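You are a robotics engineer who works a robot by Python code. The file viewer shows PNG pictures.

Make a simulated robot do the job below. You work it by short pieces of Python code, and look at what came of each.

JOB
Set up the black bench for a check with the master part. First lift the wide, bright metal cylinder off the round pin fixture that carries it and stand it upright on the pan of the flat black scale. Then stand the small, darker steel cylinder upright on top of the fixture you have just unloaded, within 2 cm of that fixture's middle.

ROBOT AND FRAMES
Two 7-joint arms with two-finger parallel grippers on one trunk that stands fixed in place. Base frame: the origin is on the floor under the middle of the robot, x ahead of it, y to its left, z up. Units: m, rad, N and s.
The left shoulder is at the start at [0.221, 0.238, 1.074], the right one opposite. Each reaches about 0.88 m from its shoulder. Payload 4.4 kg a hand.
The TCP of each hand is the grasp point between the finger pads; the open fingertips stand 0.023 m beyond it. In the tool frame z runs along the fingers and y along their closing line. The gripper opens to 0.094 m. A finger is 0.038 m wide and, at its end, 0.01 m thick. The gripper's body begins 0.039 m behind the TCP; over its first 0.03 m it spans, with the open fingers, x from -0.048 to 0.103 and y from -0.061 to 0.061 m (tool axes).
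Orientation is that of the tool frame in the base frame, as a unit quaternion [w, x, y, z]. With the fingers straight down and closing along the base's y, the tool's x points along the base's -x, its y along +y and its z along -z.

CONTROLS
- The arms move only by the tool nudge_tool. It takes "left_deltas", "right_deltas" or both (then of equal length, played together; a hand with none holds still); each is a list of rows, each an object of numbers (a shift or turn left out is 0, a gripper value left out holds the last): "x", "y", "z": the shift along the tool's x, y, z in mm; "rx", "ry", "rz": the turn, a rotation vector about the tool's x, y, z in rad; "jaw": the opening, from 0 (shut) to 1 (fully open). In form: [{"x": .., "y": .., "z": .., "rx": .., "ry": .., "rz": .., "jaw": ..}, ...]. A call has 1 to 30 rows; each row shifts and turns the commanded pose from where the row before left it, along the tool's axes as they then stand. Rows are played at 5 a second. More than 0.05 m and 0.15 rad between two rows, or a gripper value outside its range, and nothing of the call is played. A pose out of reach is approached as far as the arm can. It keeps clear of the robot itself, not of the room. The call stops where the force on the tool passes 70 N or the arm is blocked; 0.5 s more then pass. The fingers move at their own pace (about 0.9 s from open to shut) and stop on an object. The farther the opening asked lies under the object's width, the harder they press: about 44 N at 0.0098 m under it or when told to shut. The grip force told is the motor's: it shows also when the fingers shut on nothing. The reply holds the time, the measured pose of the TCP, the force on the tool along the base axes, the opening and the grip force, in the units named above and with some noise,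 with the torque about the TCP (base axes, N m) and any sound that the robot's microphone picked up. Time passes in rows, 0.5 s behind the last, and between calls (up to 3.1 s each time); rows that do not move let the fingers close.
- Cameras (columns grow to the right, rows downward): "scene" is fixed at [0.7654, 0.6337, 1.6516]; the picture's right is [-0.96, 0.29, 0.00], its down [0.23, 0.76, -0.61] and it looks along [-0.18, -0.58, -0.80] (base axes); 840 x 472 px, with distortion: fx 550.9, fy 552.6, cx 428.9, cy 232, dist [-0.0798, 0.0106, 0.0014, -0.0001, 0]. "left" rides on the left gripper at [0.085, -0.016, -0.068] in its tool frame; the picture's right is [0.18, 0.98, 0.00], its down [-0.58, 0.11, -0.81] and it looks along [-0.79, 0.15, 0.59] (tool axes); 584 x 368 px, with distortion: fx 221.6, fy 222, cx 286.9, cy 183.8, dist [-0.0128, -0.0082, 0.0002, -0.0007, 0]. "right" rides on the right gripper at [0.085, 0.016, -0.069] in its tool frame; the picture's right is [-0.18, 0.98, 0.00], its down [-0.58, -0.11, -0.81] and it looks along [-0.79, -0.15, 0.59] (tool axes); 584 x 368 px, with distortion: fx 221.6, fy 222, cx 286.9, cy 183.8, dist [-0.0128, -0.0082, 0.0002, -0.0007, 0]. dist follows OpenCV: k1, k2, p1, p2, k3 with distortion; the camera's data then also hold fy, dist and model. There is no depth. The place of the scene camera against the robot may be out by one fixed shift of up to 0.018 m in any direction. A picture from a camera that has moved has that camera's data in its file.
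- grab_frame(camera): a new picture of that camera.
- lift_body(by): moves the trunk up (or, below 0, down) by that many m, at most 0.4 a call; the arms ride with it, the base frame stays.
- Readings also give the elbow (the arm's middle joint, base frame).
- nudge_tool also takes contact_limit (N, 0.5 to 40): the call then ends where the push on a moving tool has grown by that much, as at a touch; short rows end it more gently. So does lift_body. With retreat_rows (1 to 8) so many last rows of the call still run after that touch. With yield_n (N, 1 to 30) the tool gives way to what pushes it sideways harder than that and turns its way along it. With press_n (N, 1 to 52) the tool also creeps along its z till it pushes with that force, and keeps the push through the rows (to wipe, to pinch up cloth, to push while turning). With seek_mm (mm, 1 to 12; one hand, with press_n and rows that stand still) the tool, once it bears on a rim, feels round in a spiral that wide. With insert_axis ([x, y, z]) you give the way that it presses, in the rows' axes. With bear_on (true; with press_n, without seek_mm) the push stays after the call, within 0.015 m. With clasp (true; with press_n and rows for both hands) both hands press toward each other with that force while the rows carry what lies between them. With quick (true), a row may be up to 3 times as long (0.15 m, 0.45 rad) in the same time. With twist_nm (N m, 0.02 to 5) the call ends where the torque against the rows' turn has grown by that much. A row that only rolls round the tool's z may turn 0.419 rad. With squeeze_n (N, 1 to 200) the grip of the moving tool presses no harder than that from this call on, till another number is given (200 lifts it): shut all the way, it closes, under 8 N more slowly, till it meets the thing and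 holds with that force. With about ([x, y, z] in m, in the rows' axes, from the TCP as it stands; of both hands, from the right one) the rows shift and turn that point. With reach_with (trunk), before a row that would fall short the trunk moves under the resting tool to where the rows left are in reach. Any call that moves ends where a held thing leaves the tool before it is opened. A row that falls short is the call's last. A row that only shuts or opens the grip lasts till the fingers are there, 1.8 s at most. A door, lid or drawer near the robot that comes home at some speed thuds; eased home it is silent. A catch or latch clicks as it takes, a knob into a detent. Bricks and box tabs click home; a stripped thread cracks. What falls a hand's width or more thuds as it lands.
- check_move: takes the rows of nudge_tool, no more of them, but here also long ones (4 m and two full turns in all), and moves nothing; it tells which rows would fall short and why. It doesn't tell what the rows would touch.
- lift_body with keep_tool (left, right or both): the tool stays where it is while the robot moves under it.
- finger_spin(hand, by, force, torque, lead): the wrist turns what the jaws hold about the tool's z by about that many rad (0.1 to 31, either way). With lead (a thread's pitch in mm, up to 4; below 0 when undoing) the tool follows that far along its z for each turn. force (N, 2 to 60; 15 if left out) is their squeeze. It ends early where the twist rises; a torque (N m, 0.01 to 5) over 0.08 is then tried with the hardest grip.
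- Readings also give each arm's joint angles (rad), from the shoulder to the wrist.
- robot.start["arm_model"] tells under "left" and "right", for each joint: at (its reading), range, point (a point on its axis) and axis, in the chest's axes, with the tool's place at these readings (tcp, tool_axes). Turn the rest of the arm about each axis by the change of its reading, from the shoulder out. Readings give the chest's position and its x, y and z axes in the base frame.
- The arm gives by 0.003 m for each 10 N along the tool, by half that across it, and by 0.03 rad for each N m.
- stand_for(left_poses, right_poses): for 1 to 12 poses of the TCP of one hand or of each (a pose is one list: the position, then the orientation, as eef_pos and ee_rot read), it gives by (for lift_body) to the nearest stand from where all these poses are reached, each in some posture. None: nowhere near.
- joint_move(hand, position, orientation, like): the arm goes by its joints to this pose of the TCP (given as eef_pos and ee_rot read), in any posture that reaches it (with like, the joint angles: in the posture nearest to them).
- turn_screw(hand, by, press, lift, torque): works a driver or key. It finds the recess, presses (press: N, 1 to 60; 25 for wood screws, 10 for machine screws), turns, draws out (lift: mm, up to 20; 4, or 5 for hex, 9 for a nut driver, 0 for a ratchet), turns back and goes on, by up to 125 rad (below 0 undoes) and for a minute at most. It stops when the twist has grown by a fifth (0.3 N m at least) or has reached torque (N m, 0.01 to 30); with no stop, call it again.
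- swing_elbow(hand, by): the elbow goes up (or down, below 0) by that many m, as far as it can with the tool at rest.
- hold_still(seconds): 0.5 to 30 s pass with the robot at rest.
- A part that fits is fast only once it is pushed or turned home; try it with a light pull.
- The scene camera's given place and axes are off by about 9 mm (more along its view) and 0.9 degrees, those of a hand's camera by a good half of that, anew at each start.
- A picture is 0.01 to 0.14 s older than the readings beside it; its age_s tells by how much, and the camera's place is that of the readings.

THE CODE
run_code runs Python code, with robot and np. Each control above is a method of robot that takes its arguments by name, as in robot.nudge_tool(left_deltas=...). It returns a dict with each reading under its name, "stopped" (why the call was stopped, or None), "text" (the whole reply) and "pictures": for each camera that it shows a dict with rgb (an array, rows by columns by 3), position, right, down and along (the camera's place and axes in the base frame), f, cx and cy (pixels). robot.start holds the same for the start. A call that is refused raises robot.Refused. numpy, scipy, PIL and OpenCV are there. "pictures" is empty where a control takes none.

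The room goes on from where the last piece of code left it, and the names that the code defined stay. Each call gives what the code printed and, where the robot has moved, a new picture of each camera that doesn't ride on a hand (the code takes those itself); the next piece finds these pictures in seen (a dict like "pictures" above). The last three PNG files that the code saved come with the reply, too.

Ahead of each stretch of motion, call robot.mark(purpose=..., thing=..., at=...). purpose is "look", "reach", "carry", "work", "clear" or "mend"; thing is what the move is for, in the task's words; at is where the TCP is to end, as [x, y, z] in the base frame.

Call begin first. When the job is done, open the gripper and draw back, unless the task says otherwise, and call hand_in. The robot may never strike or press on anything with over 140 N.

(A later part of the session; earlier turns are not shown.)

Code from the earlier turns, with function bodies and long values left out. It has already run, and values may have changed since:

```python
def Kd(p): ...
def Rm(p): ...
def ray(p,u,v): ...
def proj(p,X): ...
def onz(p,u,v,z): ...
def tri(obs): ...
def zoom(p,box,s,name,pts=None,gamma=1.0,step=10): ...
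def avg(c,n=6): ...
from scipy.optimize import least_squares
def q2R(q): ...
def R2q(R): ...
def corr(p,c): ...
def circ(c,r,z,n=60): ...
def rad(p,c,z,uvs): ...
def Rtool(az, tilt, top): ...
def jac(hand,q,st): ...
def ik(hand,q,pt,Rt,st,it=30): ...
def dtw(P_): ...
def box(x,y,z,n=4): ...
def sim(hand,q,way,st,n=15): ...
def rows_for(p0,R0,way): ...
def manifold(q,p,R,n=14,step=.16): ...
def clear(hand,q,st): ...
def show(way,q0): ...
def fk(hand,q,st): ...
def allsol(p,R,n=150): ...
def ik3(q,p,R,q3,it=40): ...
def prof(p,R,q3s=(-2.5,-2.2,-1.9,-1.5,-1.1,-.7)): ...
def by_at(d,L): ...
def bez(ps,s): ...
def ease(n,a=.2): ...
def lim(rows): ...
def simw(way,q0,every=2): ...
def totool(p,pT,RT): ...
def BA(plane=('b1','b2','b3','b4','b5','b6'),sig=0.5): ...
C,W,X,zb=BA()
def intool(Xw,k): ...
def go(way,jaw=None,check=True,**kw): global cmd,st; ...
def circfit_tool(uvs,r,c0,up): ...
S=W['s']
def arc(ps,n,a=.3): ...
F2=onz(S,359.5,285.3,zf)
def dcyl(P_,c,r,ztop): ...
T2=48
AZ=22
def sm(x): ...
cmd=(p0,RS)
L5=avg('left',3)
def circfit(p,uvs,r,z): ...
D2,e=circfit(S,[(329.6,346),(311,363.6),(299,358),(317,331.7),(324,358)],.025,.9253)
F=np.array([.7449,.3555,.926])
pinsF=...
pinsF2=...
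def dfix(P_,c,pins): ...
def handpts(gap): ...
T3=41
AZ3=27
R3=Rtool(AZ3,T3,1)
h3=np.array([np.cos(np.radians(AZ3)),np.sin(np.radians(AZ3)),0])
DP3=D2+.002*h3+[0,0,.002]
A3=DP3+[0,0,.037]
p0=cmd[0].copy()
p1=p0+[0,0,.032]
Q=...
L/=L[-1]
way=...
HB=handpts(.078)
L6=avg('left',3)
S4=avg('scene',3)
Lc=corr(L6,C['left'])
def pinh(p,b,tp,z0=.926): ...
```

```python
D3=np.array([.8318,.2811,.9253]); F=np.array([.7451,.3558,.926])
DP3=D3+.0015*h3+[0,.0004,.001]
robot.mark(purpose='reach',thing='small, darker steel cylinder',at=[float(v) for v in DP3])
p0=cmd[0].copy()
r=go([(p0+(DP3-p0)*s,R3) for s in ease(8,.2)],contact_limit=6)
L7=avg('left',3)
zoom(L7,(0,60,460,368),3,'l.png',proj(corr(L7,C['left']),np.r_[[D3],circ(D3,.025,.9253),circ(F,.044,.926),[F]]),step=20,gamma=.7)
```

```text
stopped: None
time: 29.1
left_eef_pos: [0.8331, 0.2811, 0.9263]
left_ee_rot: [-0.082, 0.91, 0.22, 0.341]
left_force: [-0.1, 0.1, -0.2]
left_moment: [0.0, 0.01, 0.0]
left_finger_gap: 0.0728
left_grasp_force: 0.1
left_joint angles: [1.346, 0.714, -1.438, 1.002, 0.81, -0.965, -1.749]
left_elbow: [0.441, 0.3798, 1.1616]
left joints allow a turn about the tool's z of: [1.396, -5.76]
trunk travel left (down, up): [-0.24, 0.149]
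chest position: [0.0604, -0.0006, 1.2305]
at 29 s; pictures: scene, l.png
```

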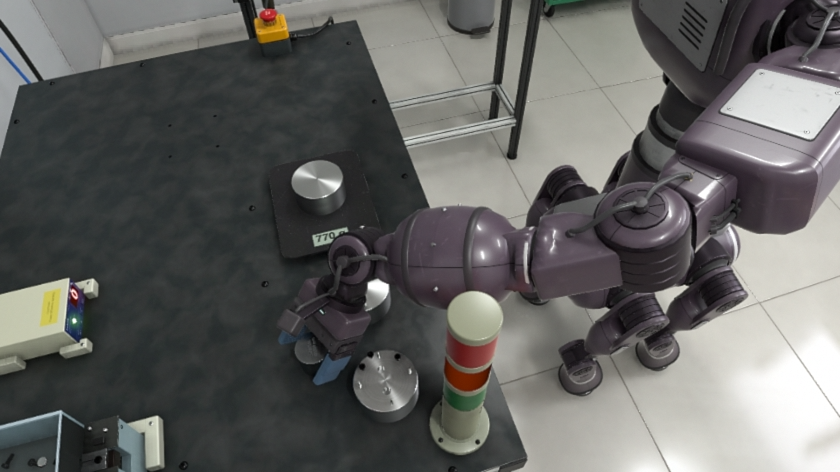

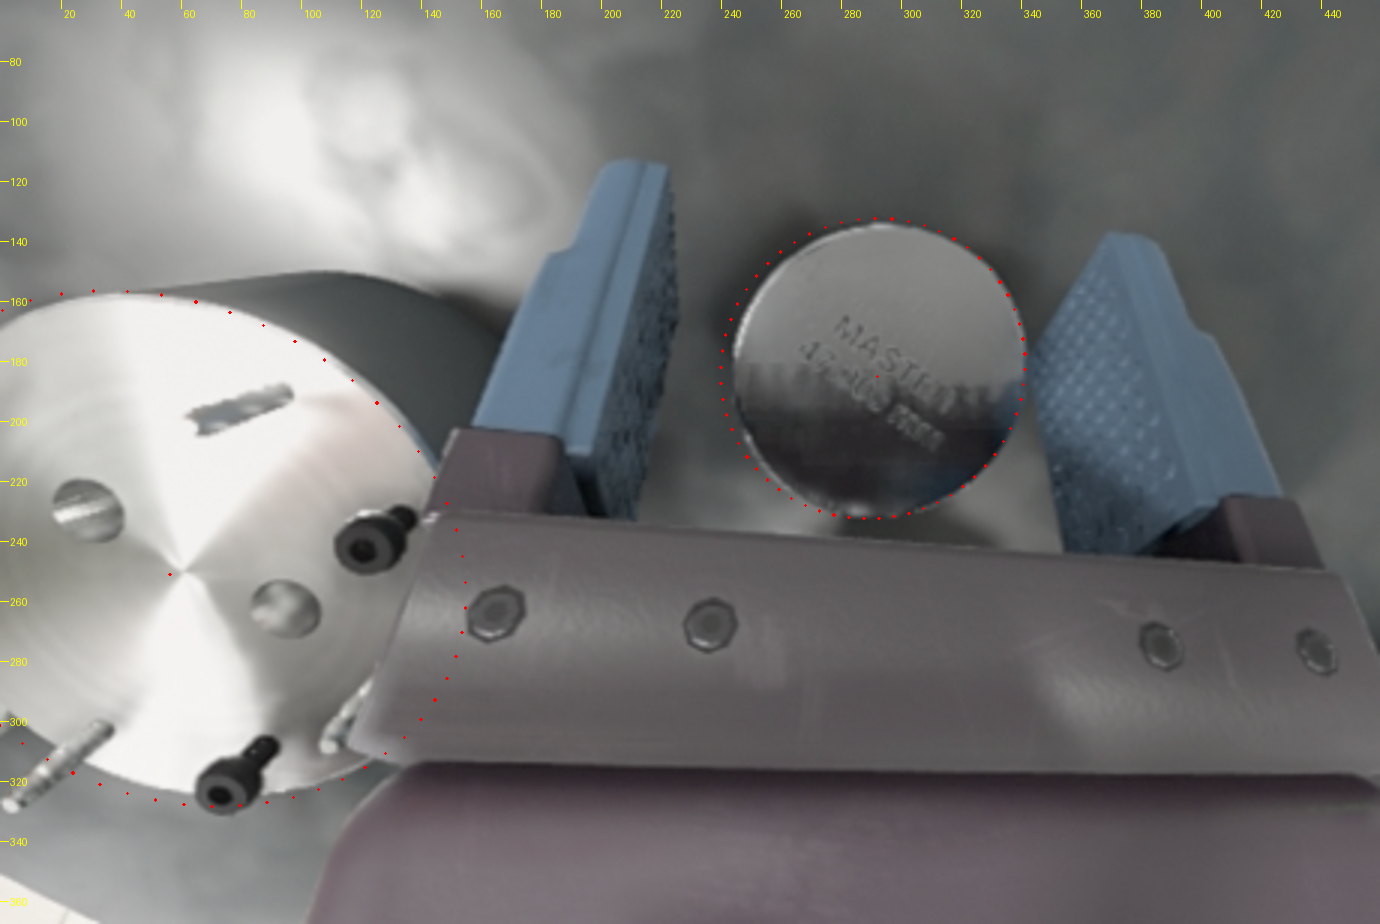

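```python
r=robot.nudge_tool(left_deltas=[{'jaw':0.0}]); st=r
print(r['stopped'],r['left_finger_gap'],r['left_grasp_force'],r['left_force'],r['left_moment'],r['left_eef_pos'])
S5=avg('scene',2); dif=np.abs(S5['rgb'][385:425,365:420].astype(int)-S4['rgb'][385:425,365:420]).mean(); print('fixture change',dif)
AZ4=50; R4=Rtool(AZ4,T3,1); h4=np.array([np.cos(np.radians(AZ4)),np.sin(np.radians(AZ4)),0])
PF=F+.0015*h4+[0,0,DP3[2]-.880]; A4=PF+[0,0,.027]
p0=cmd[0].copy(); p1=p0+[0,0,.06]
Q=np.r_[[p0+(p1-p0)*s for s in np.linspace(0,1,30)[:-1]],[bez([p1,p1+[0,0,.04],A4+[0,0,.025],A4],s) for s in np.linspace(0,1,200)]]
L=np.r_[0,np.cumsum(np.linalg.norm(np.diff(Q,axis=0),axis=1))]; L/=L[-1]
way=[(np.array([np.interp(s,L,Q[:,i]) for i in range(3)]),Rtool(AZ3+(AZ4-AZ3)*sm((s-.12)/.6),T3,1)) for s in ease(15,.3)]
HB=handpts(.048); mn=1
for p,R in way:
    H=p+HB@R.T; bot=circ(p,.026,p[2]-.047); c_=min(prof(p,R,(-1.5,-1.1))); mn=min(mn,c_)
    print(np.round(p,3),dfix(bot,F,pinsF),dfix(H,F2,pinsF2),dfix(H,F,pinsF),round(dtw(H).min(),3),c_)
if not r['stopped'] and .04<r['left_finger_gap']<.052 and r['left_grasp_force']>30 and mn>.017 and dif<15:
    robot.mark(purpose='carry',thing='small, darker steel cylinder',at=[float(v) for v in PF])
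    go(way)
L8=avg('left',3); S6=avg('scene',3)
zoom(L8,(130,50,460,290),4,'l.png',proj(corr(L8,C['left']),np.r_[circ(F,.044,.926),[F]]),step=20,gamma=.8)
zoom(S6,(320,270,500,440),6,'s.png',proj(S,circ(F,.044,.926)),gamma=.7)
```

```text
None 0.0495 44.0 [-0.1, 0.6, 0.3] [0.04, 0.01, -0.05] [0.8331, 0.2807, 0.9264]
fixture change 3.9815151515151515
[0.833 0.282 0.928] 0.0448 0.0074 0.0129 0.128 0.039
[0.833 0.282 0.935] 0.0448 0.0115 0.0157 0.128 0.038
[0.833 0.282 0.945] 0.0448 0.0207 0.0209 0.128 0.037
[0.833 0.282 0.959] 0.0448 0.0346 0.0327 0.129 0.036
[0.833 0.282 0.978] 0.0449 0.048 0.0399 0.133 0.037
[0.831 0.284 0.996] 0.0476 0.0623 0.0482 0.136 0.039
[0.821 0.293 1.008] 0.0392 0.0725 0.0455 0.126 0.037
[0.808 0.304 1.014] 0.0302 0.0776 0.0438 0.111 0.034
[0.794 0.316 1.017] 0.0278 0.0803 0.0457 0.094 0.03
[0.78  0.328 1.017] 0.0283 0.082 0.0473 0.076 0.026
[0.766 0.34  1.015] 0.0264 0.0852 0.0459 0.058 0.023
[0.755 0.349 1.012] 0.0226 0.0881 0.0405 0.044 0.021
[0.749 0.355 1.006] 0.0175 0.089 0.0354 0.036 0.02
[0.746 0.357 1.001] 0.0131 0.0874 0.0303 0.032 0.02
[0.746 0.357 0.999] 0.0113 0.0862 0.0282 0.032 0.02
stopped: None
time: 33.8
left_eef_pos: [0.7463, 0.3565, 0.9989]
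left_ee_rot: [-0.148, 0.849, 0.396, 0.317]
left_force: [0.1, -0.9, -6.4]
left_moment: [-0.02, 0.0, -0.03]
left_finger_gap: 0.0495
left_grasp_force: 44.2
left_joint angles: [1.367, 1.004, -1.405, 1.426, 0.829, -1.368, -1.379]
left_elbow: [0.4015, 0.4667, 1.2148]
left joints allow a turn about the tool's z of: [1.745, -5.585]
trunk travel left (down, up): [-0.24, 0.149]
chest position: [0.0607, -0.0004, 1.231]
at 34 s; pictures: scene, l.png, s.png
```

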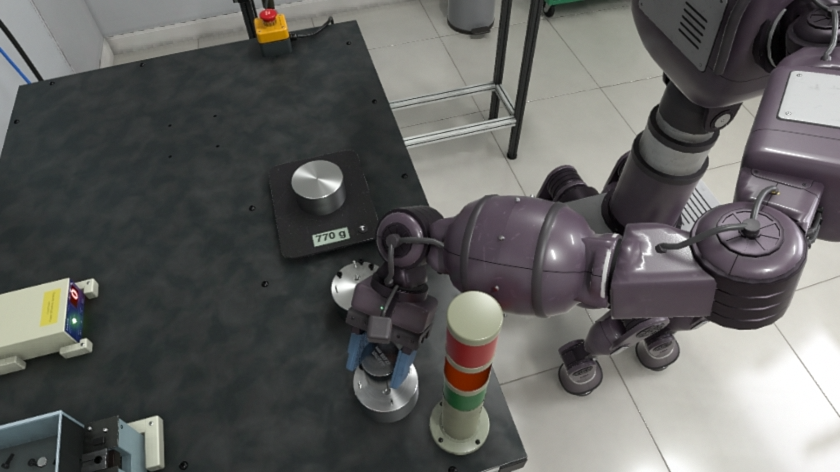

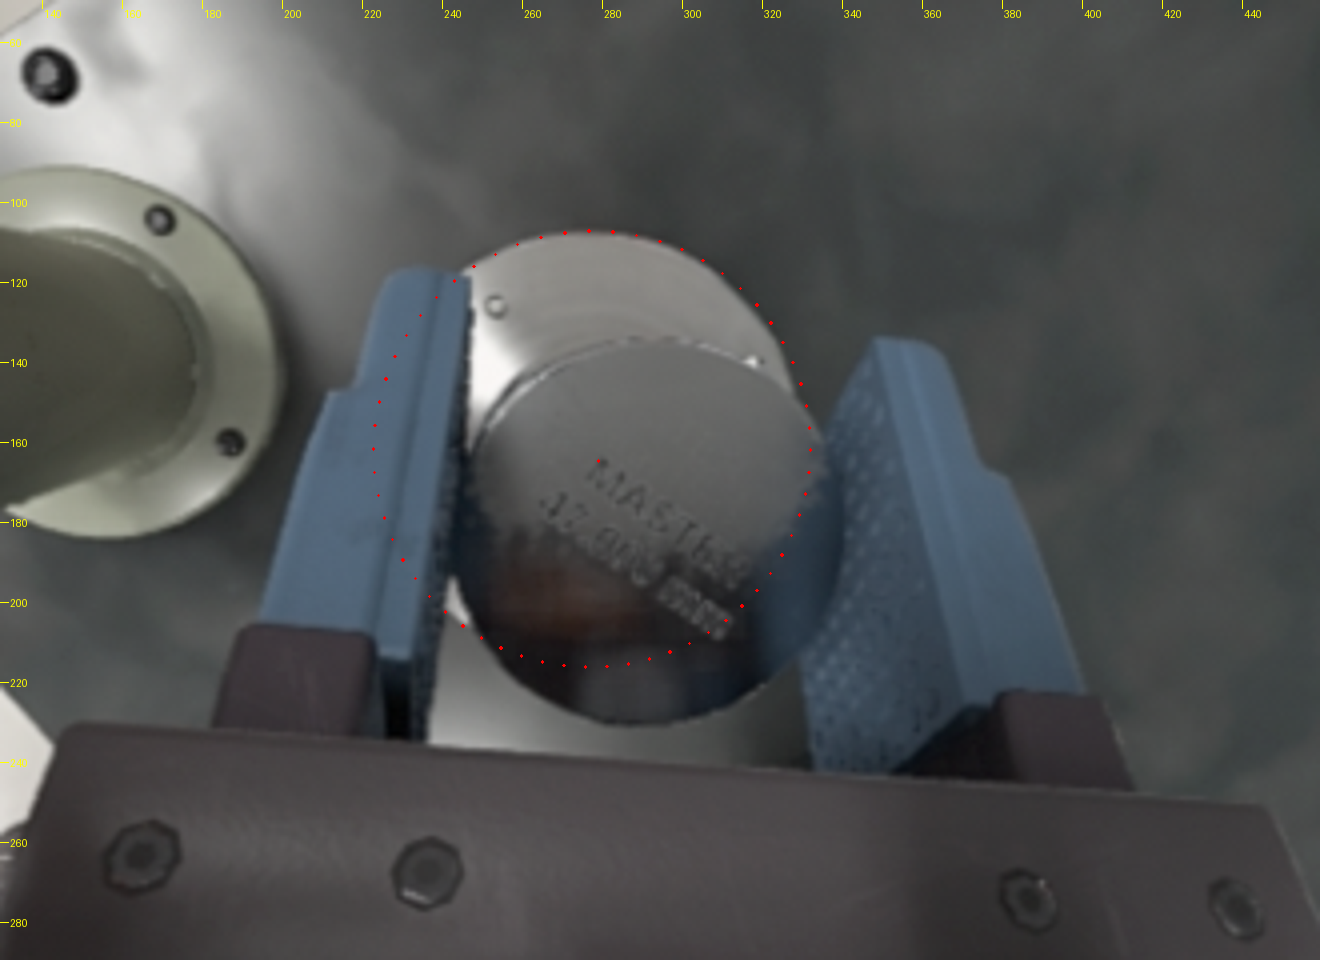

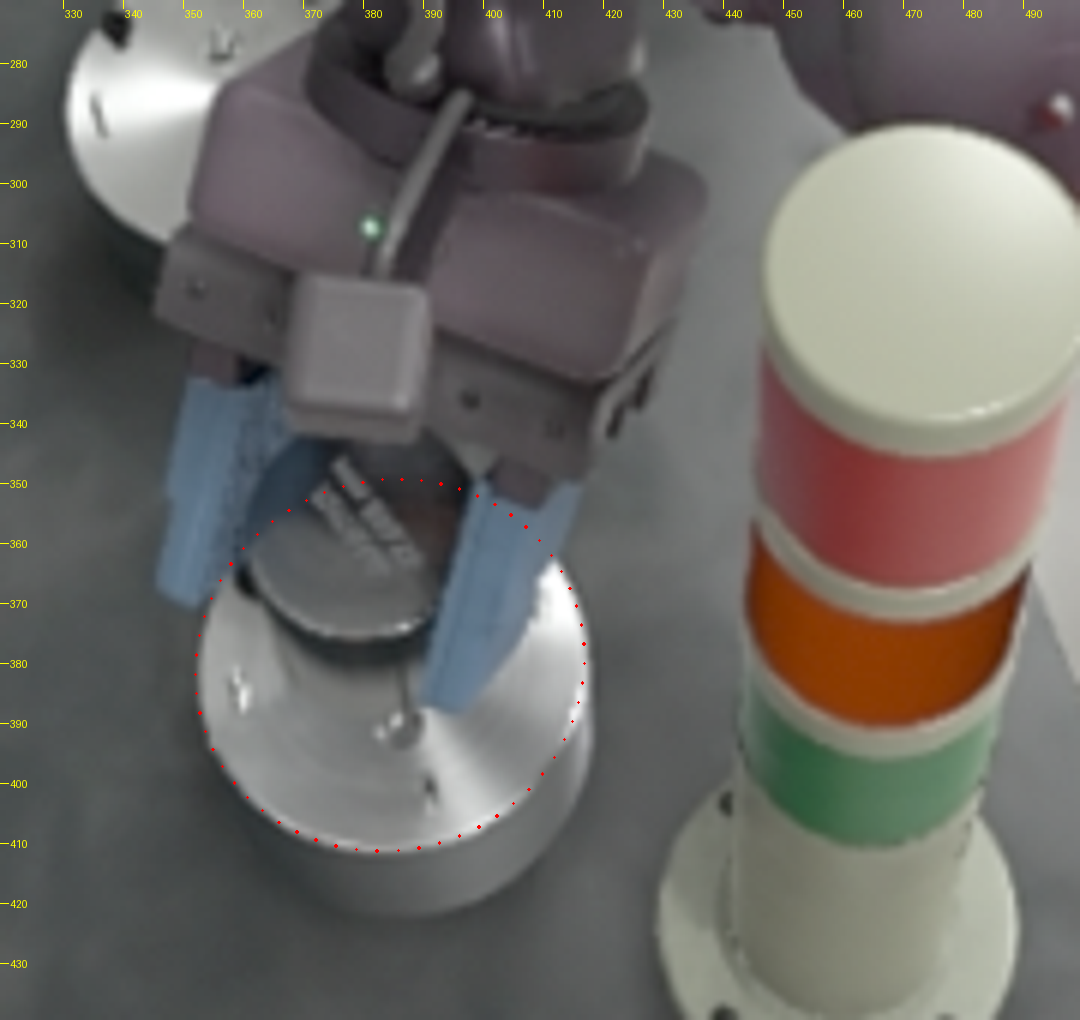

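```python
Lc=corr(L8,C['left']); zt=st['left_eef_pos'][2]-.001
c,e=circfit(Lc,[(241.5,184),(292,133.7),(340,180),(289,230.5),(256,149),(322,219)],.0245,zt); print(c,e,c[:2]-F[:2])
print('pins',onz(Lc,253.5,125.8,.942)[:2]-F[:2],onz(Lc,317.5,139.7,.942)[:2]-F[:2])
zoom(S6,(340,330,425,420),12,'s.png',proj(S,np.r_[circ(c,.025,zt,30),circ(c,.025,zt-.045,30)]),gamma=1.0)
```

```text
[0.74535131 0.35625565 0.9979    ] [-0.0001 -0.0002 -0.0002 -0.0002 -0.0001  0.    ] [0.00025131 0.00045565]
pins [-0.00040685  0.03541955] [0.033433  0.0029584]
at 34 s; pictures: s.png
```

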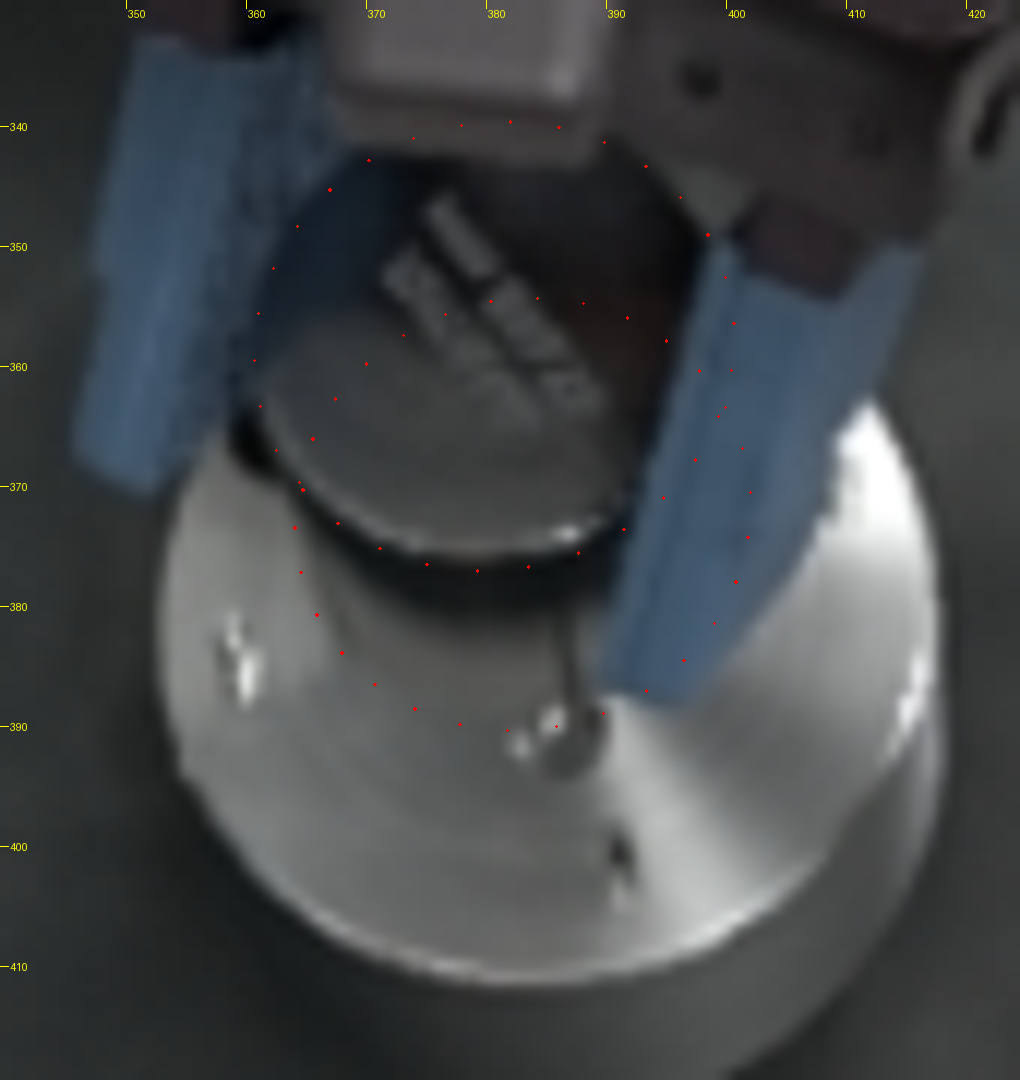

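```python
p0=cmd[0].copy(); dz=np.cumsum([.003,.005,.005,.004,.003,.002,.002]+[.0012]*9)
r=go([(p0-[0,0,d],R4) for d in dz],contact_limit=6)
L9=avg('left',2); S7=avg('scene',3)
zoom(L9,(130,50,460,290),4,'l.png',step=20,gamma=.8)
zoom(S7,(335,320,435,430),10,'s.png',gamma=.8)
```

```text
stopped: stopped in row 12 (left hand): the force on the tool changed by as much as was asked; the commanded pose now lies on the row's line, as far along as the tool got
time: 36.8
left_eef_pos: [0.7461, 0.3555, 0.9725]
left_ee_rot: [-0.148, 0.849, 0.396, 0.317]
left_force: [-0.3, -0.5, -5.2]
left_moment: [0.02, 0.0, -0.03]
left_finger_gap: 0.0495
left_grasp_force: 44.3
left_joint angles: [1.333, 0.979, -1.414, 1.398, 0.801, -1.34, -1.361]
left_elbow: [0.4073, 0.4634, 1.2022]
left joints allow a turn about the tool's z of: [1.745, -5.585]
trunk travel left (down, up): [-0.24, 0.148]
chest position: [0.0605, -0.0006, 1.2309]
stopped in row 12 (left hand): the force on the tool changed by as much as was asked; the commanded pose now lies on the row's line, as far along as the tool got
at 37 s; pictures: scene, l.png, s.png
```

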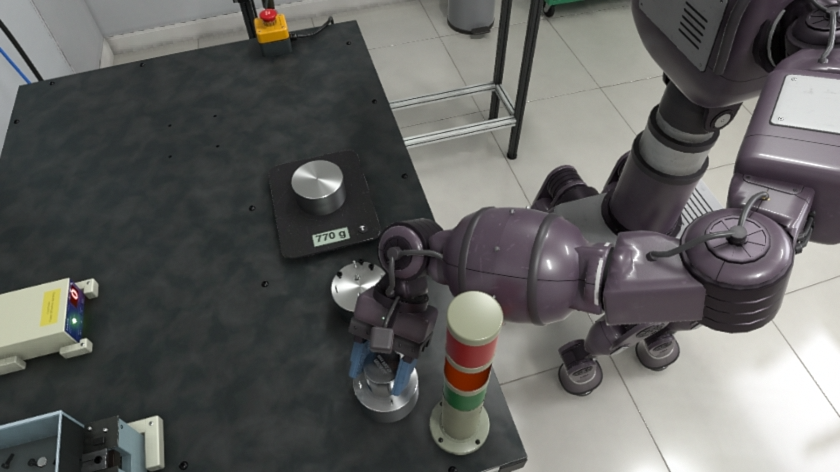

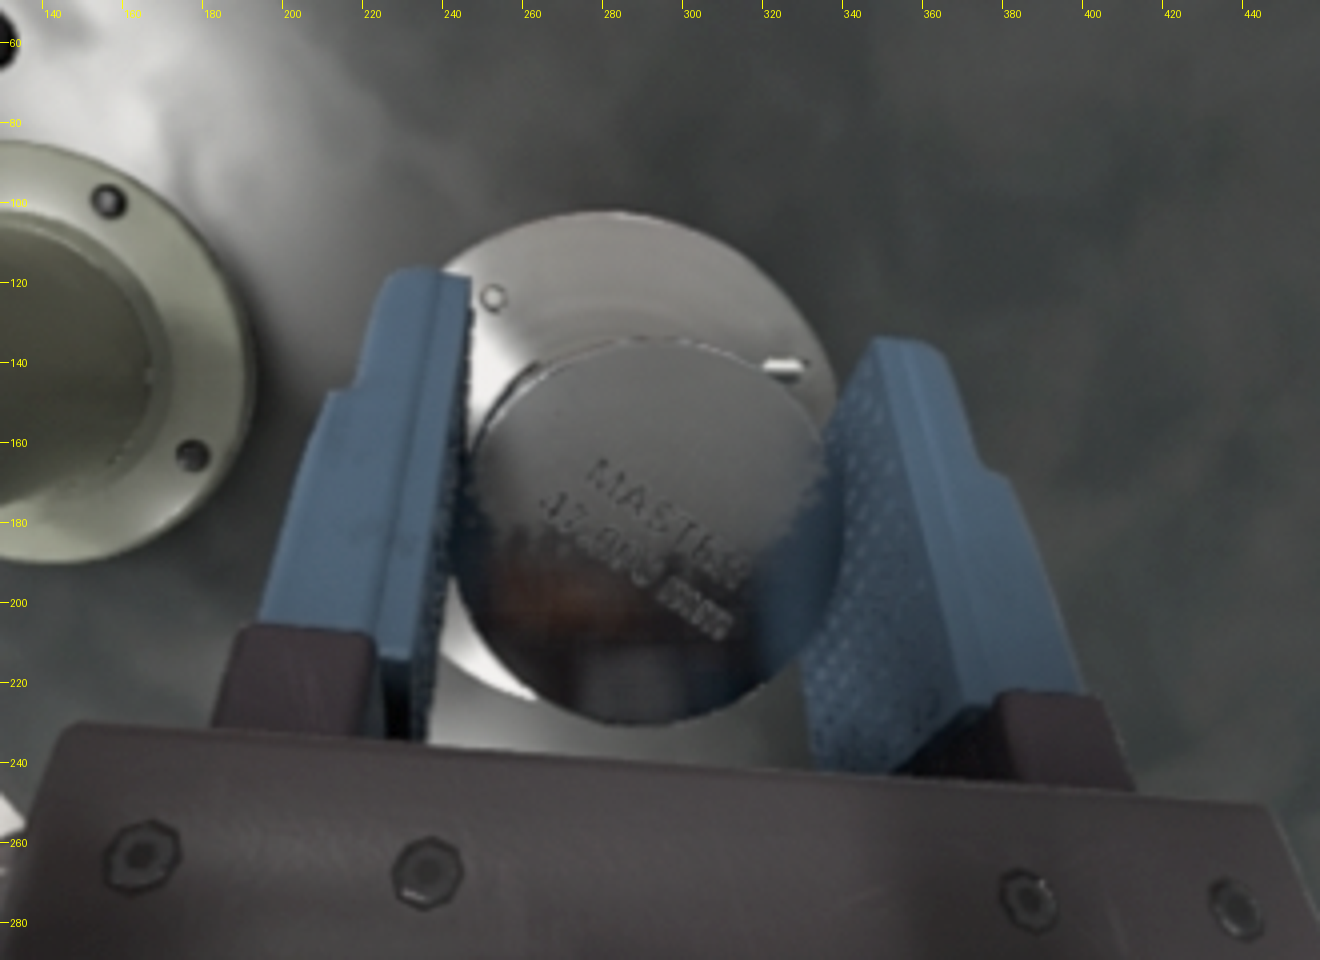

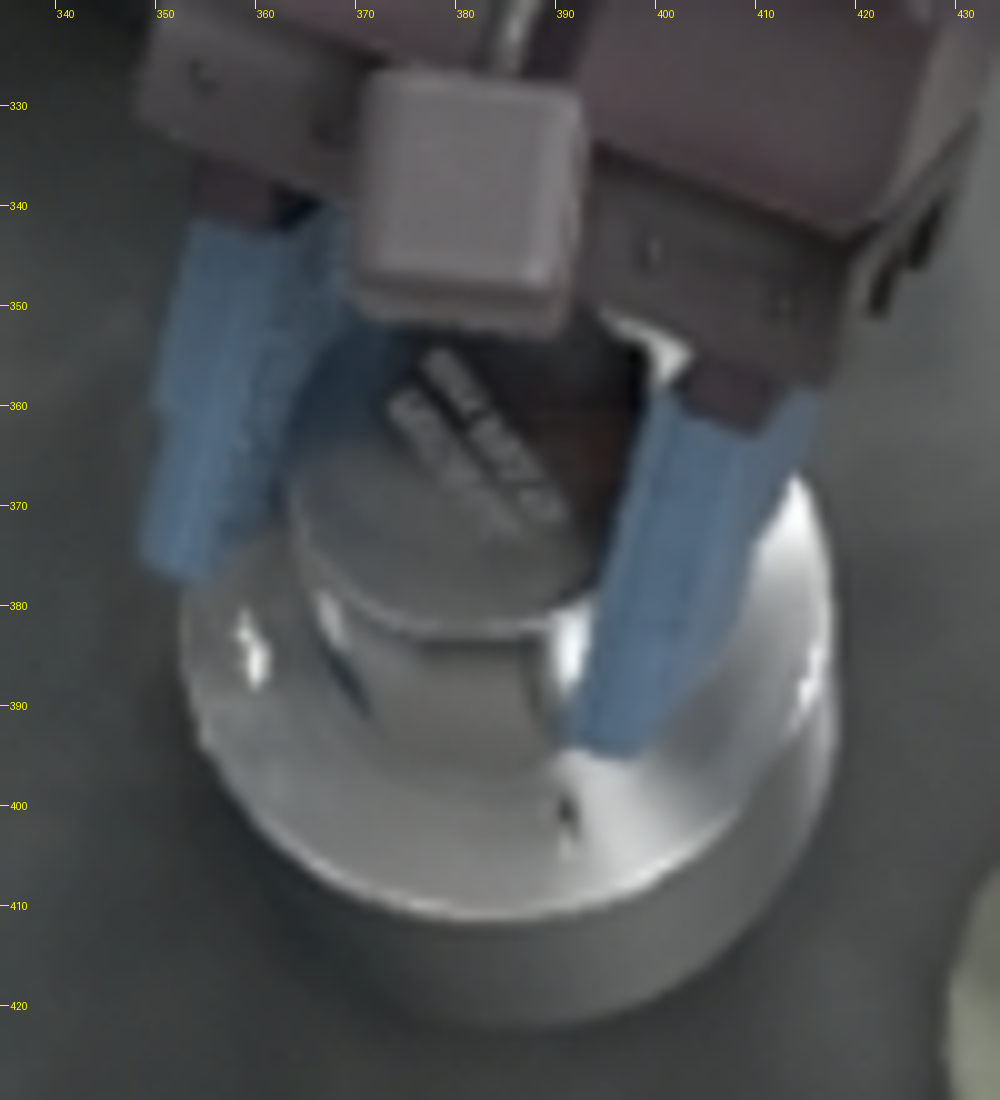

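```python
cmd=(np.array([A4[0],A4[1],.9725]),R4); p0=cmd[0]-[0,0,.0005]
E=p0-R4[:,2]*.17+[-.015,-.02,0]
way=[(p,R4) for p,s in arc([p0,p0-R4[:,2]*.09,E],10,.35)]
HB=handpts(.074); cc=np.array([F[0],F[1],.971])
cl=[(round(dcyl(p+HB@R.T,cc,.025,.971),3),round(float(dtw(p+HB@R.T).min()),3),min(prof(p,R,(-1.5,-1.1)))) for p,R in way]; print(cl)
robot.mark(purpose='clear',thing='small, darker steel cylinder',at=[float(v) for v in E])
r=robot.nudge_tool(left_deltas=rows_for(cmd[0],R4,[(p0,R4)])+[{'jaw':0.78}]); st=r; cmd=(p0,R4)
print(r['stopped'],r['left_eef_pos'],r['left_finger_gap'],r['left_grasp_force'],r['left_force'])
if not r['stopped'] and r['left_finger_gap']>.068 and np.linalg.norm(r['left_force'])<3 and np.min(cl)>.008:
    go(way,jaw=[.78]*4+[1.0]*6)
S8=avg('scene',4); L10=avg('left',3)
zoom(S8,(240,130,520,460),4,'s.png',gamma=.75,step=20)
zoom(L10,(0,0,584,368),2,'l.png',step=50)
zoom(S8,(335,330,435,430),10,'r.png',proj(S,np.r_[circ(cc,.025,.971,24),circ(F,.044,.926,36)]),gamma=.8)
```

```text
[(0.012, 0.032, 0.022), (0.012, 0.032, 0.027), (0.016, 0.033, 0.036), (0.037, 0.04, 0.048), (0.062, 0.048, 0.06), (0.089, 0.061, 0.072), (0.116, 0.077, 0.083), (0.135, 0.09, 0.089), (0.147, 0.099, 0.093), (0.151, 0.101, 0.094)]
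None [0.7456, 0.3546, 0.972] 0.0735 0.0 [0.1, -0.3, 0.3]
stopped: None
time: 40.0
left_eef_pos: [0.6578, 0.2514, 1.101]
left_ee_rot: [-0.148, 0.848, 0.396, 0.319]
left_force: [0.0, -0.5, 0.4]
left_moment: [-0.02, -0.01, -0.01]
left_finger_gap: 0.0936
left_grasp_force: 0.1
left_joint angles: [1.489, 1.035, -1.314, 1.826, 0.934, -1.745, -1.187]
left_elbow: [0.406, 0.4616, 1.2635]
left joints allow a turn about the tool's z of: [1.92, -4.363]
trunk travel left (down, up): [-0.24, 0.148]
chest position: [0.0618, -0.0004, 1.2311]
at 40 s; pictures: scene, s.png, l.png, r.png
```

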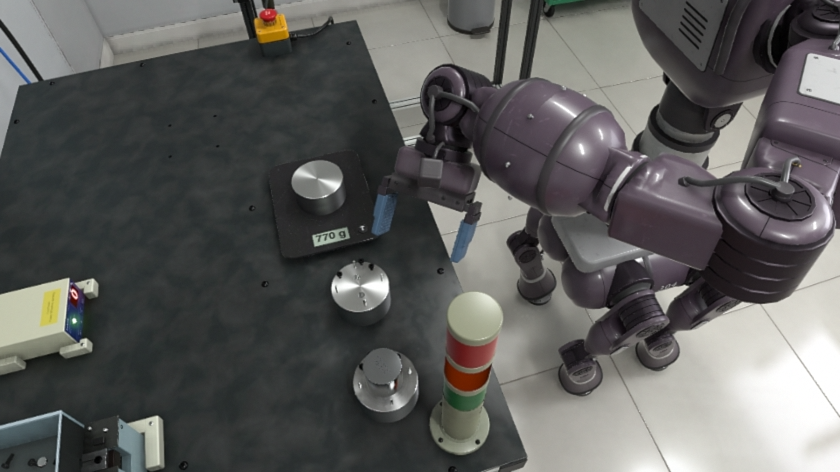

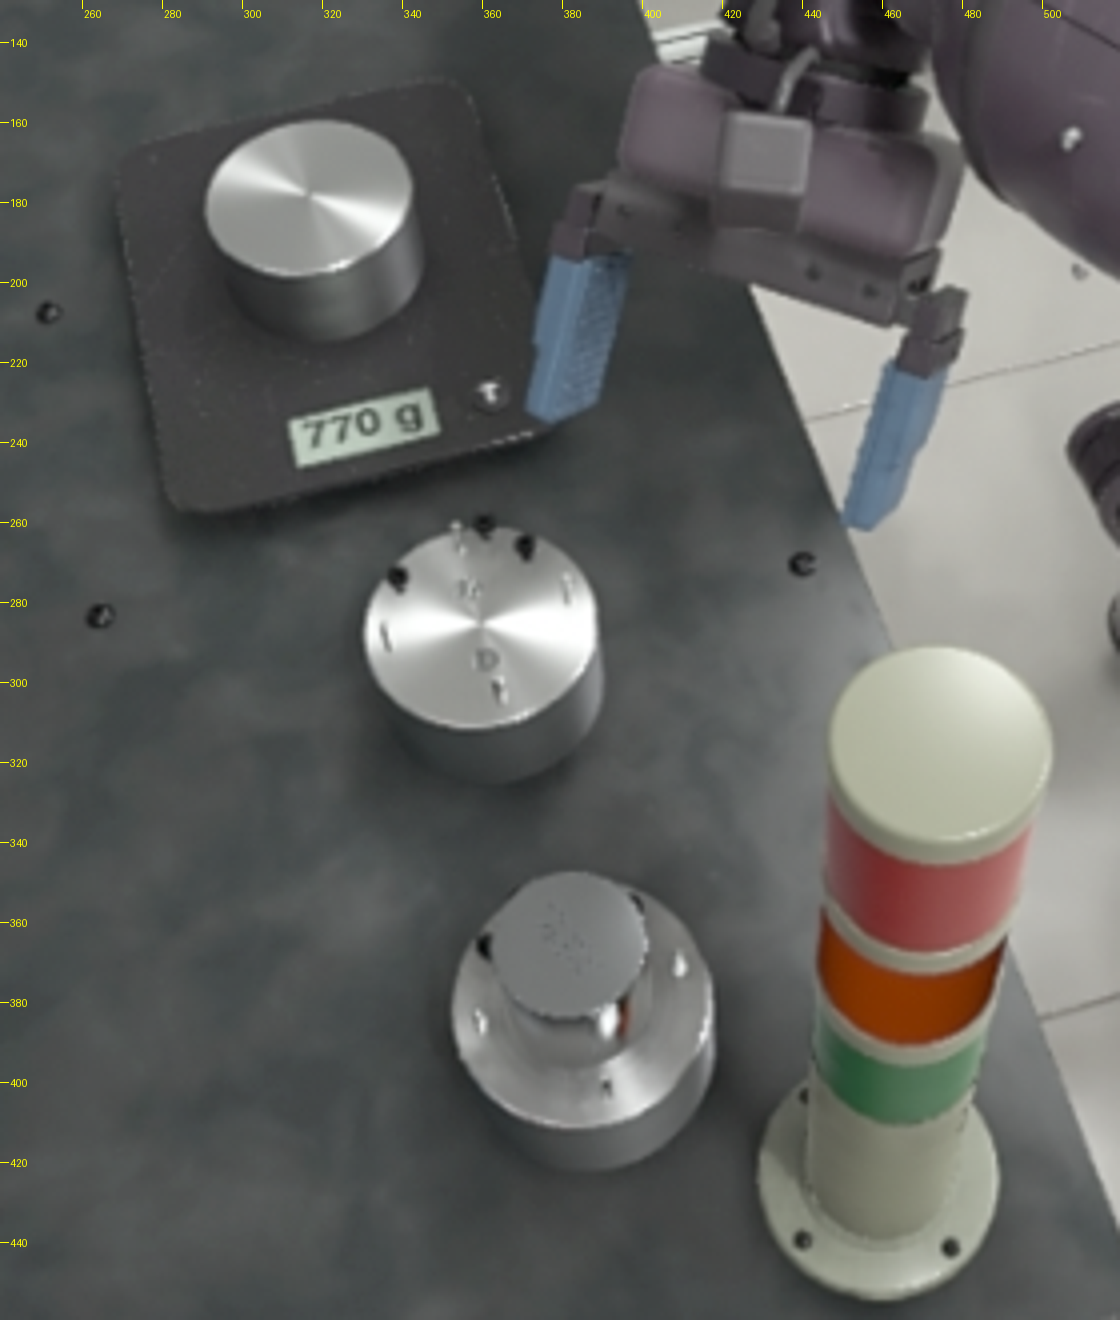

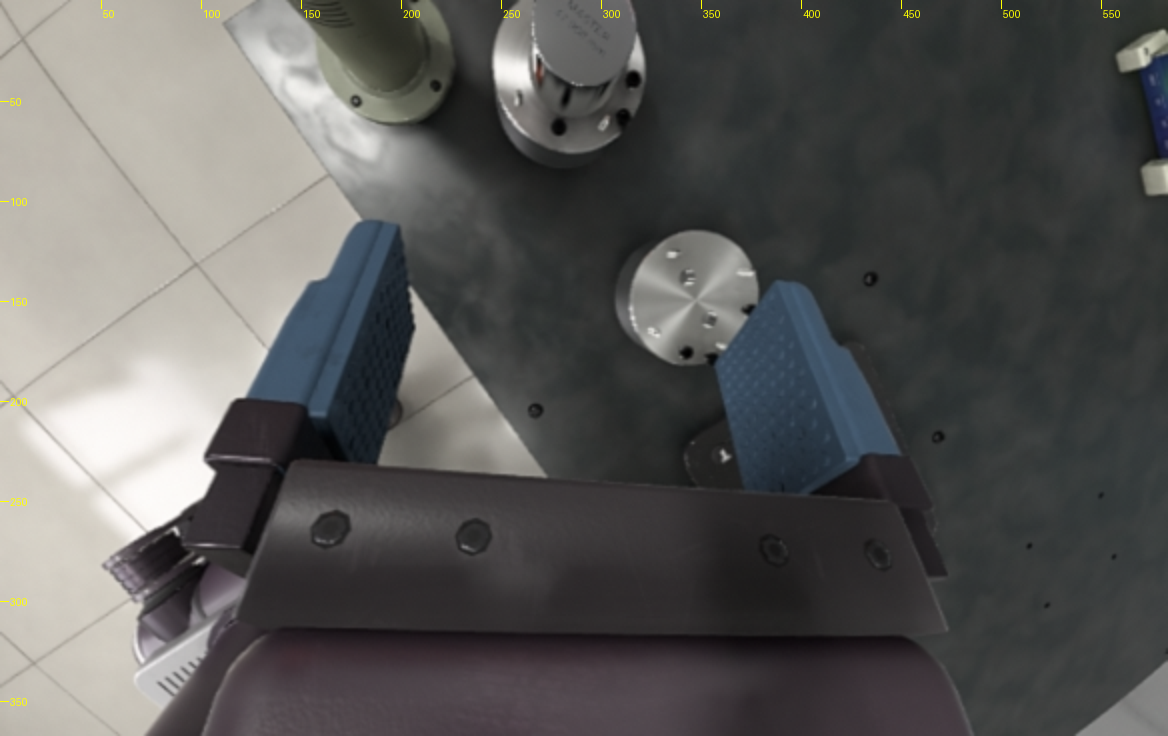

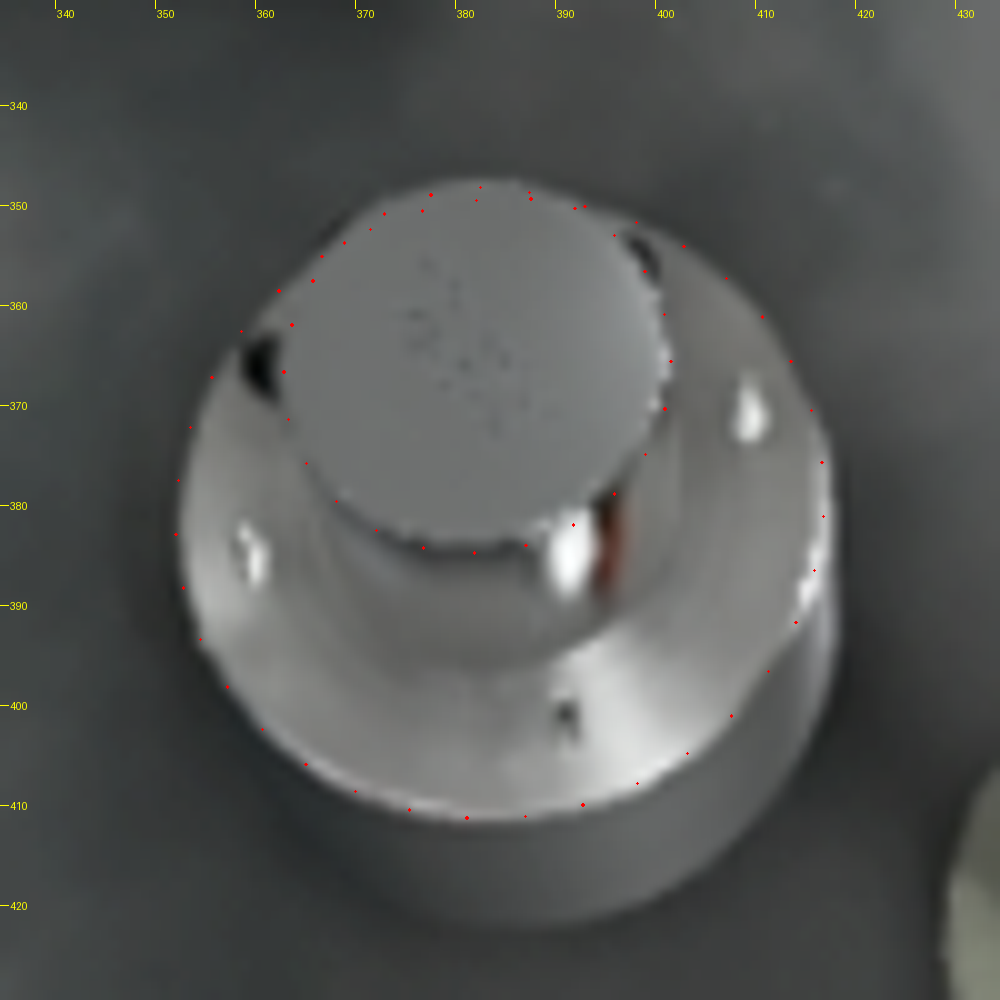

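Request:
hand_in()

```text
Handed in.
```

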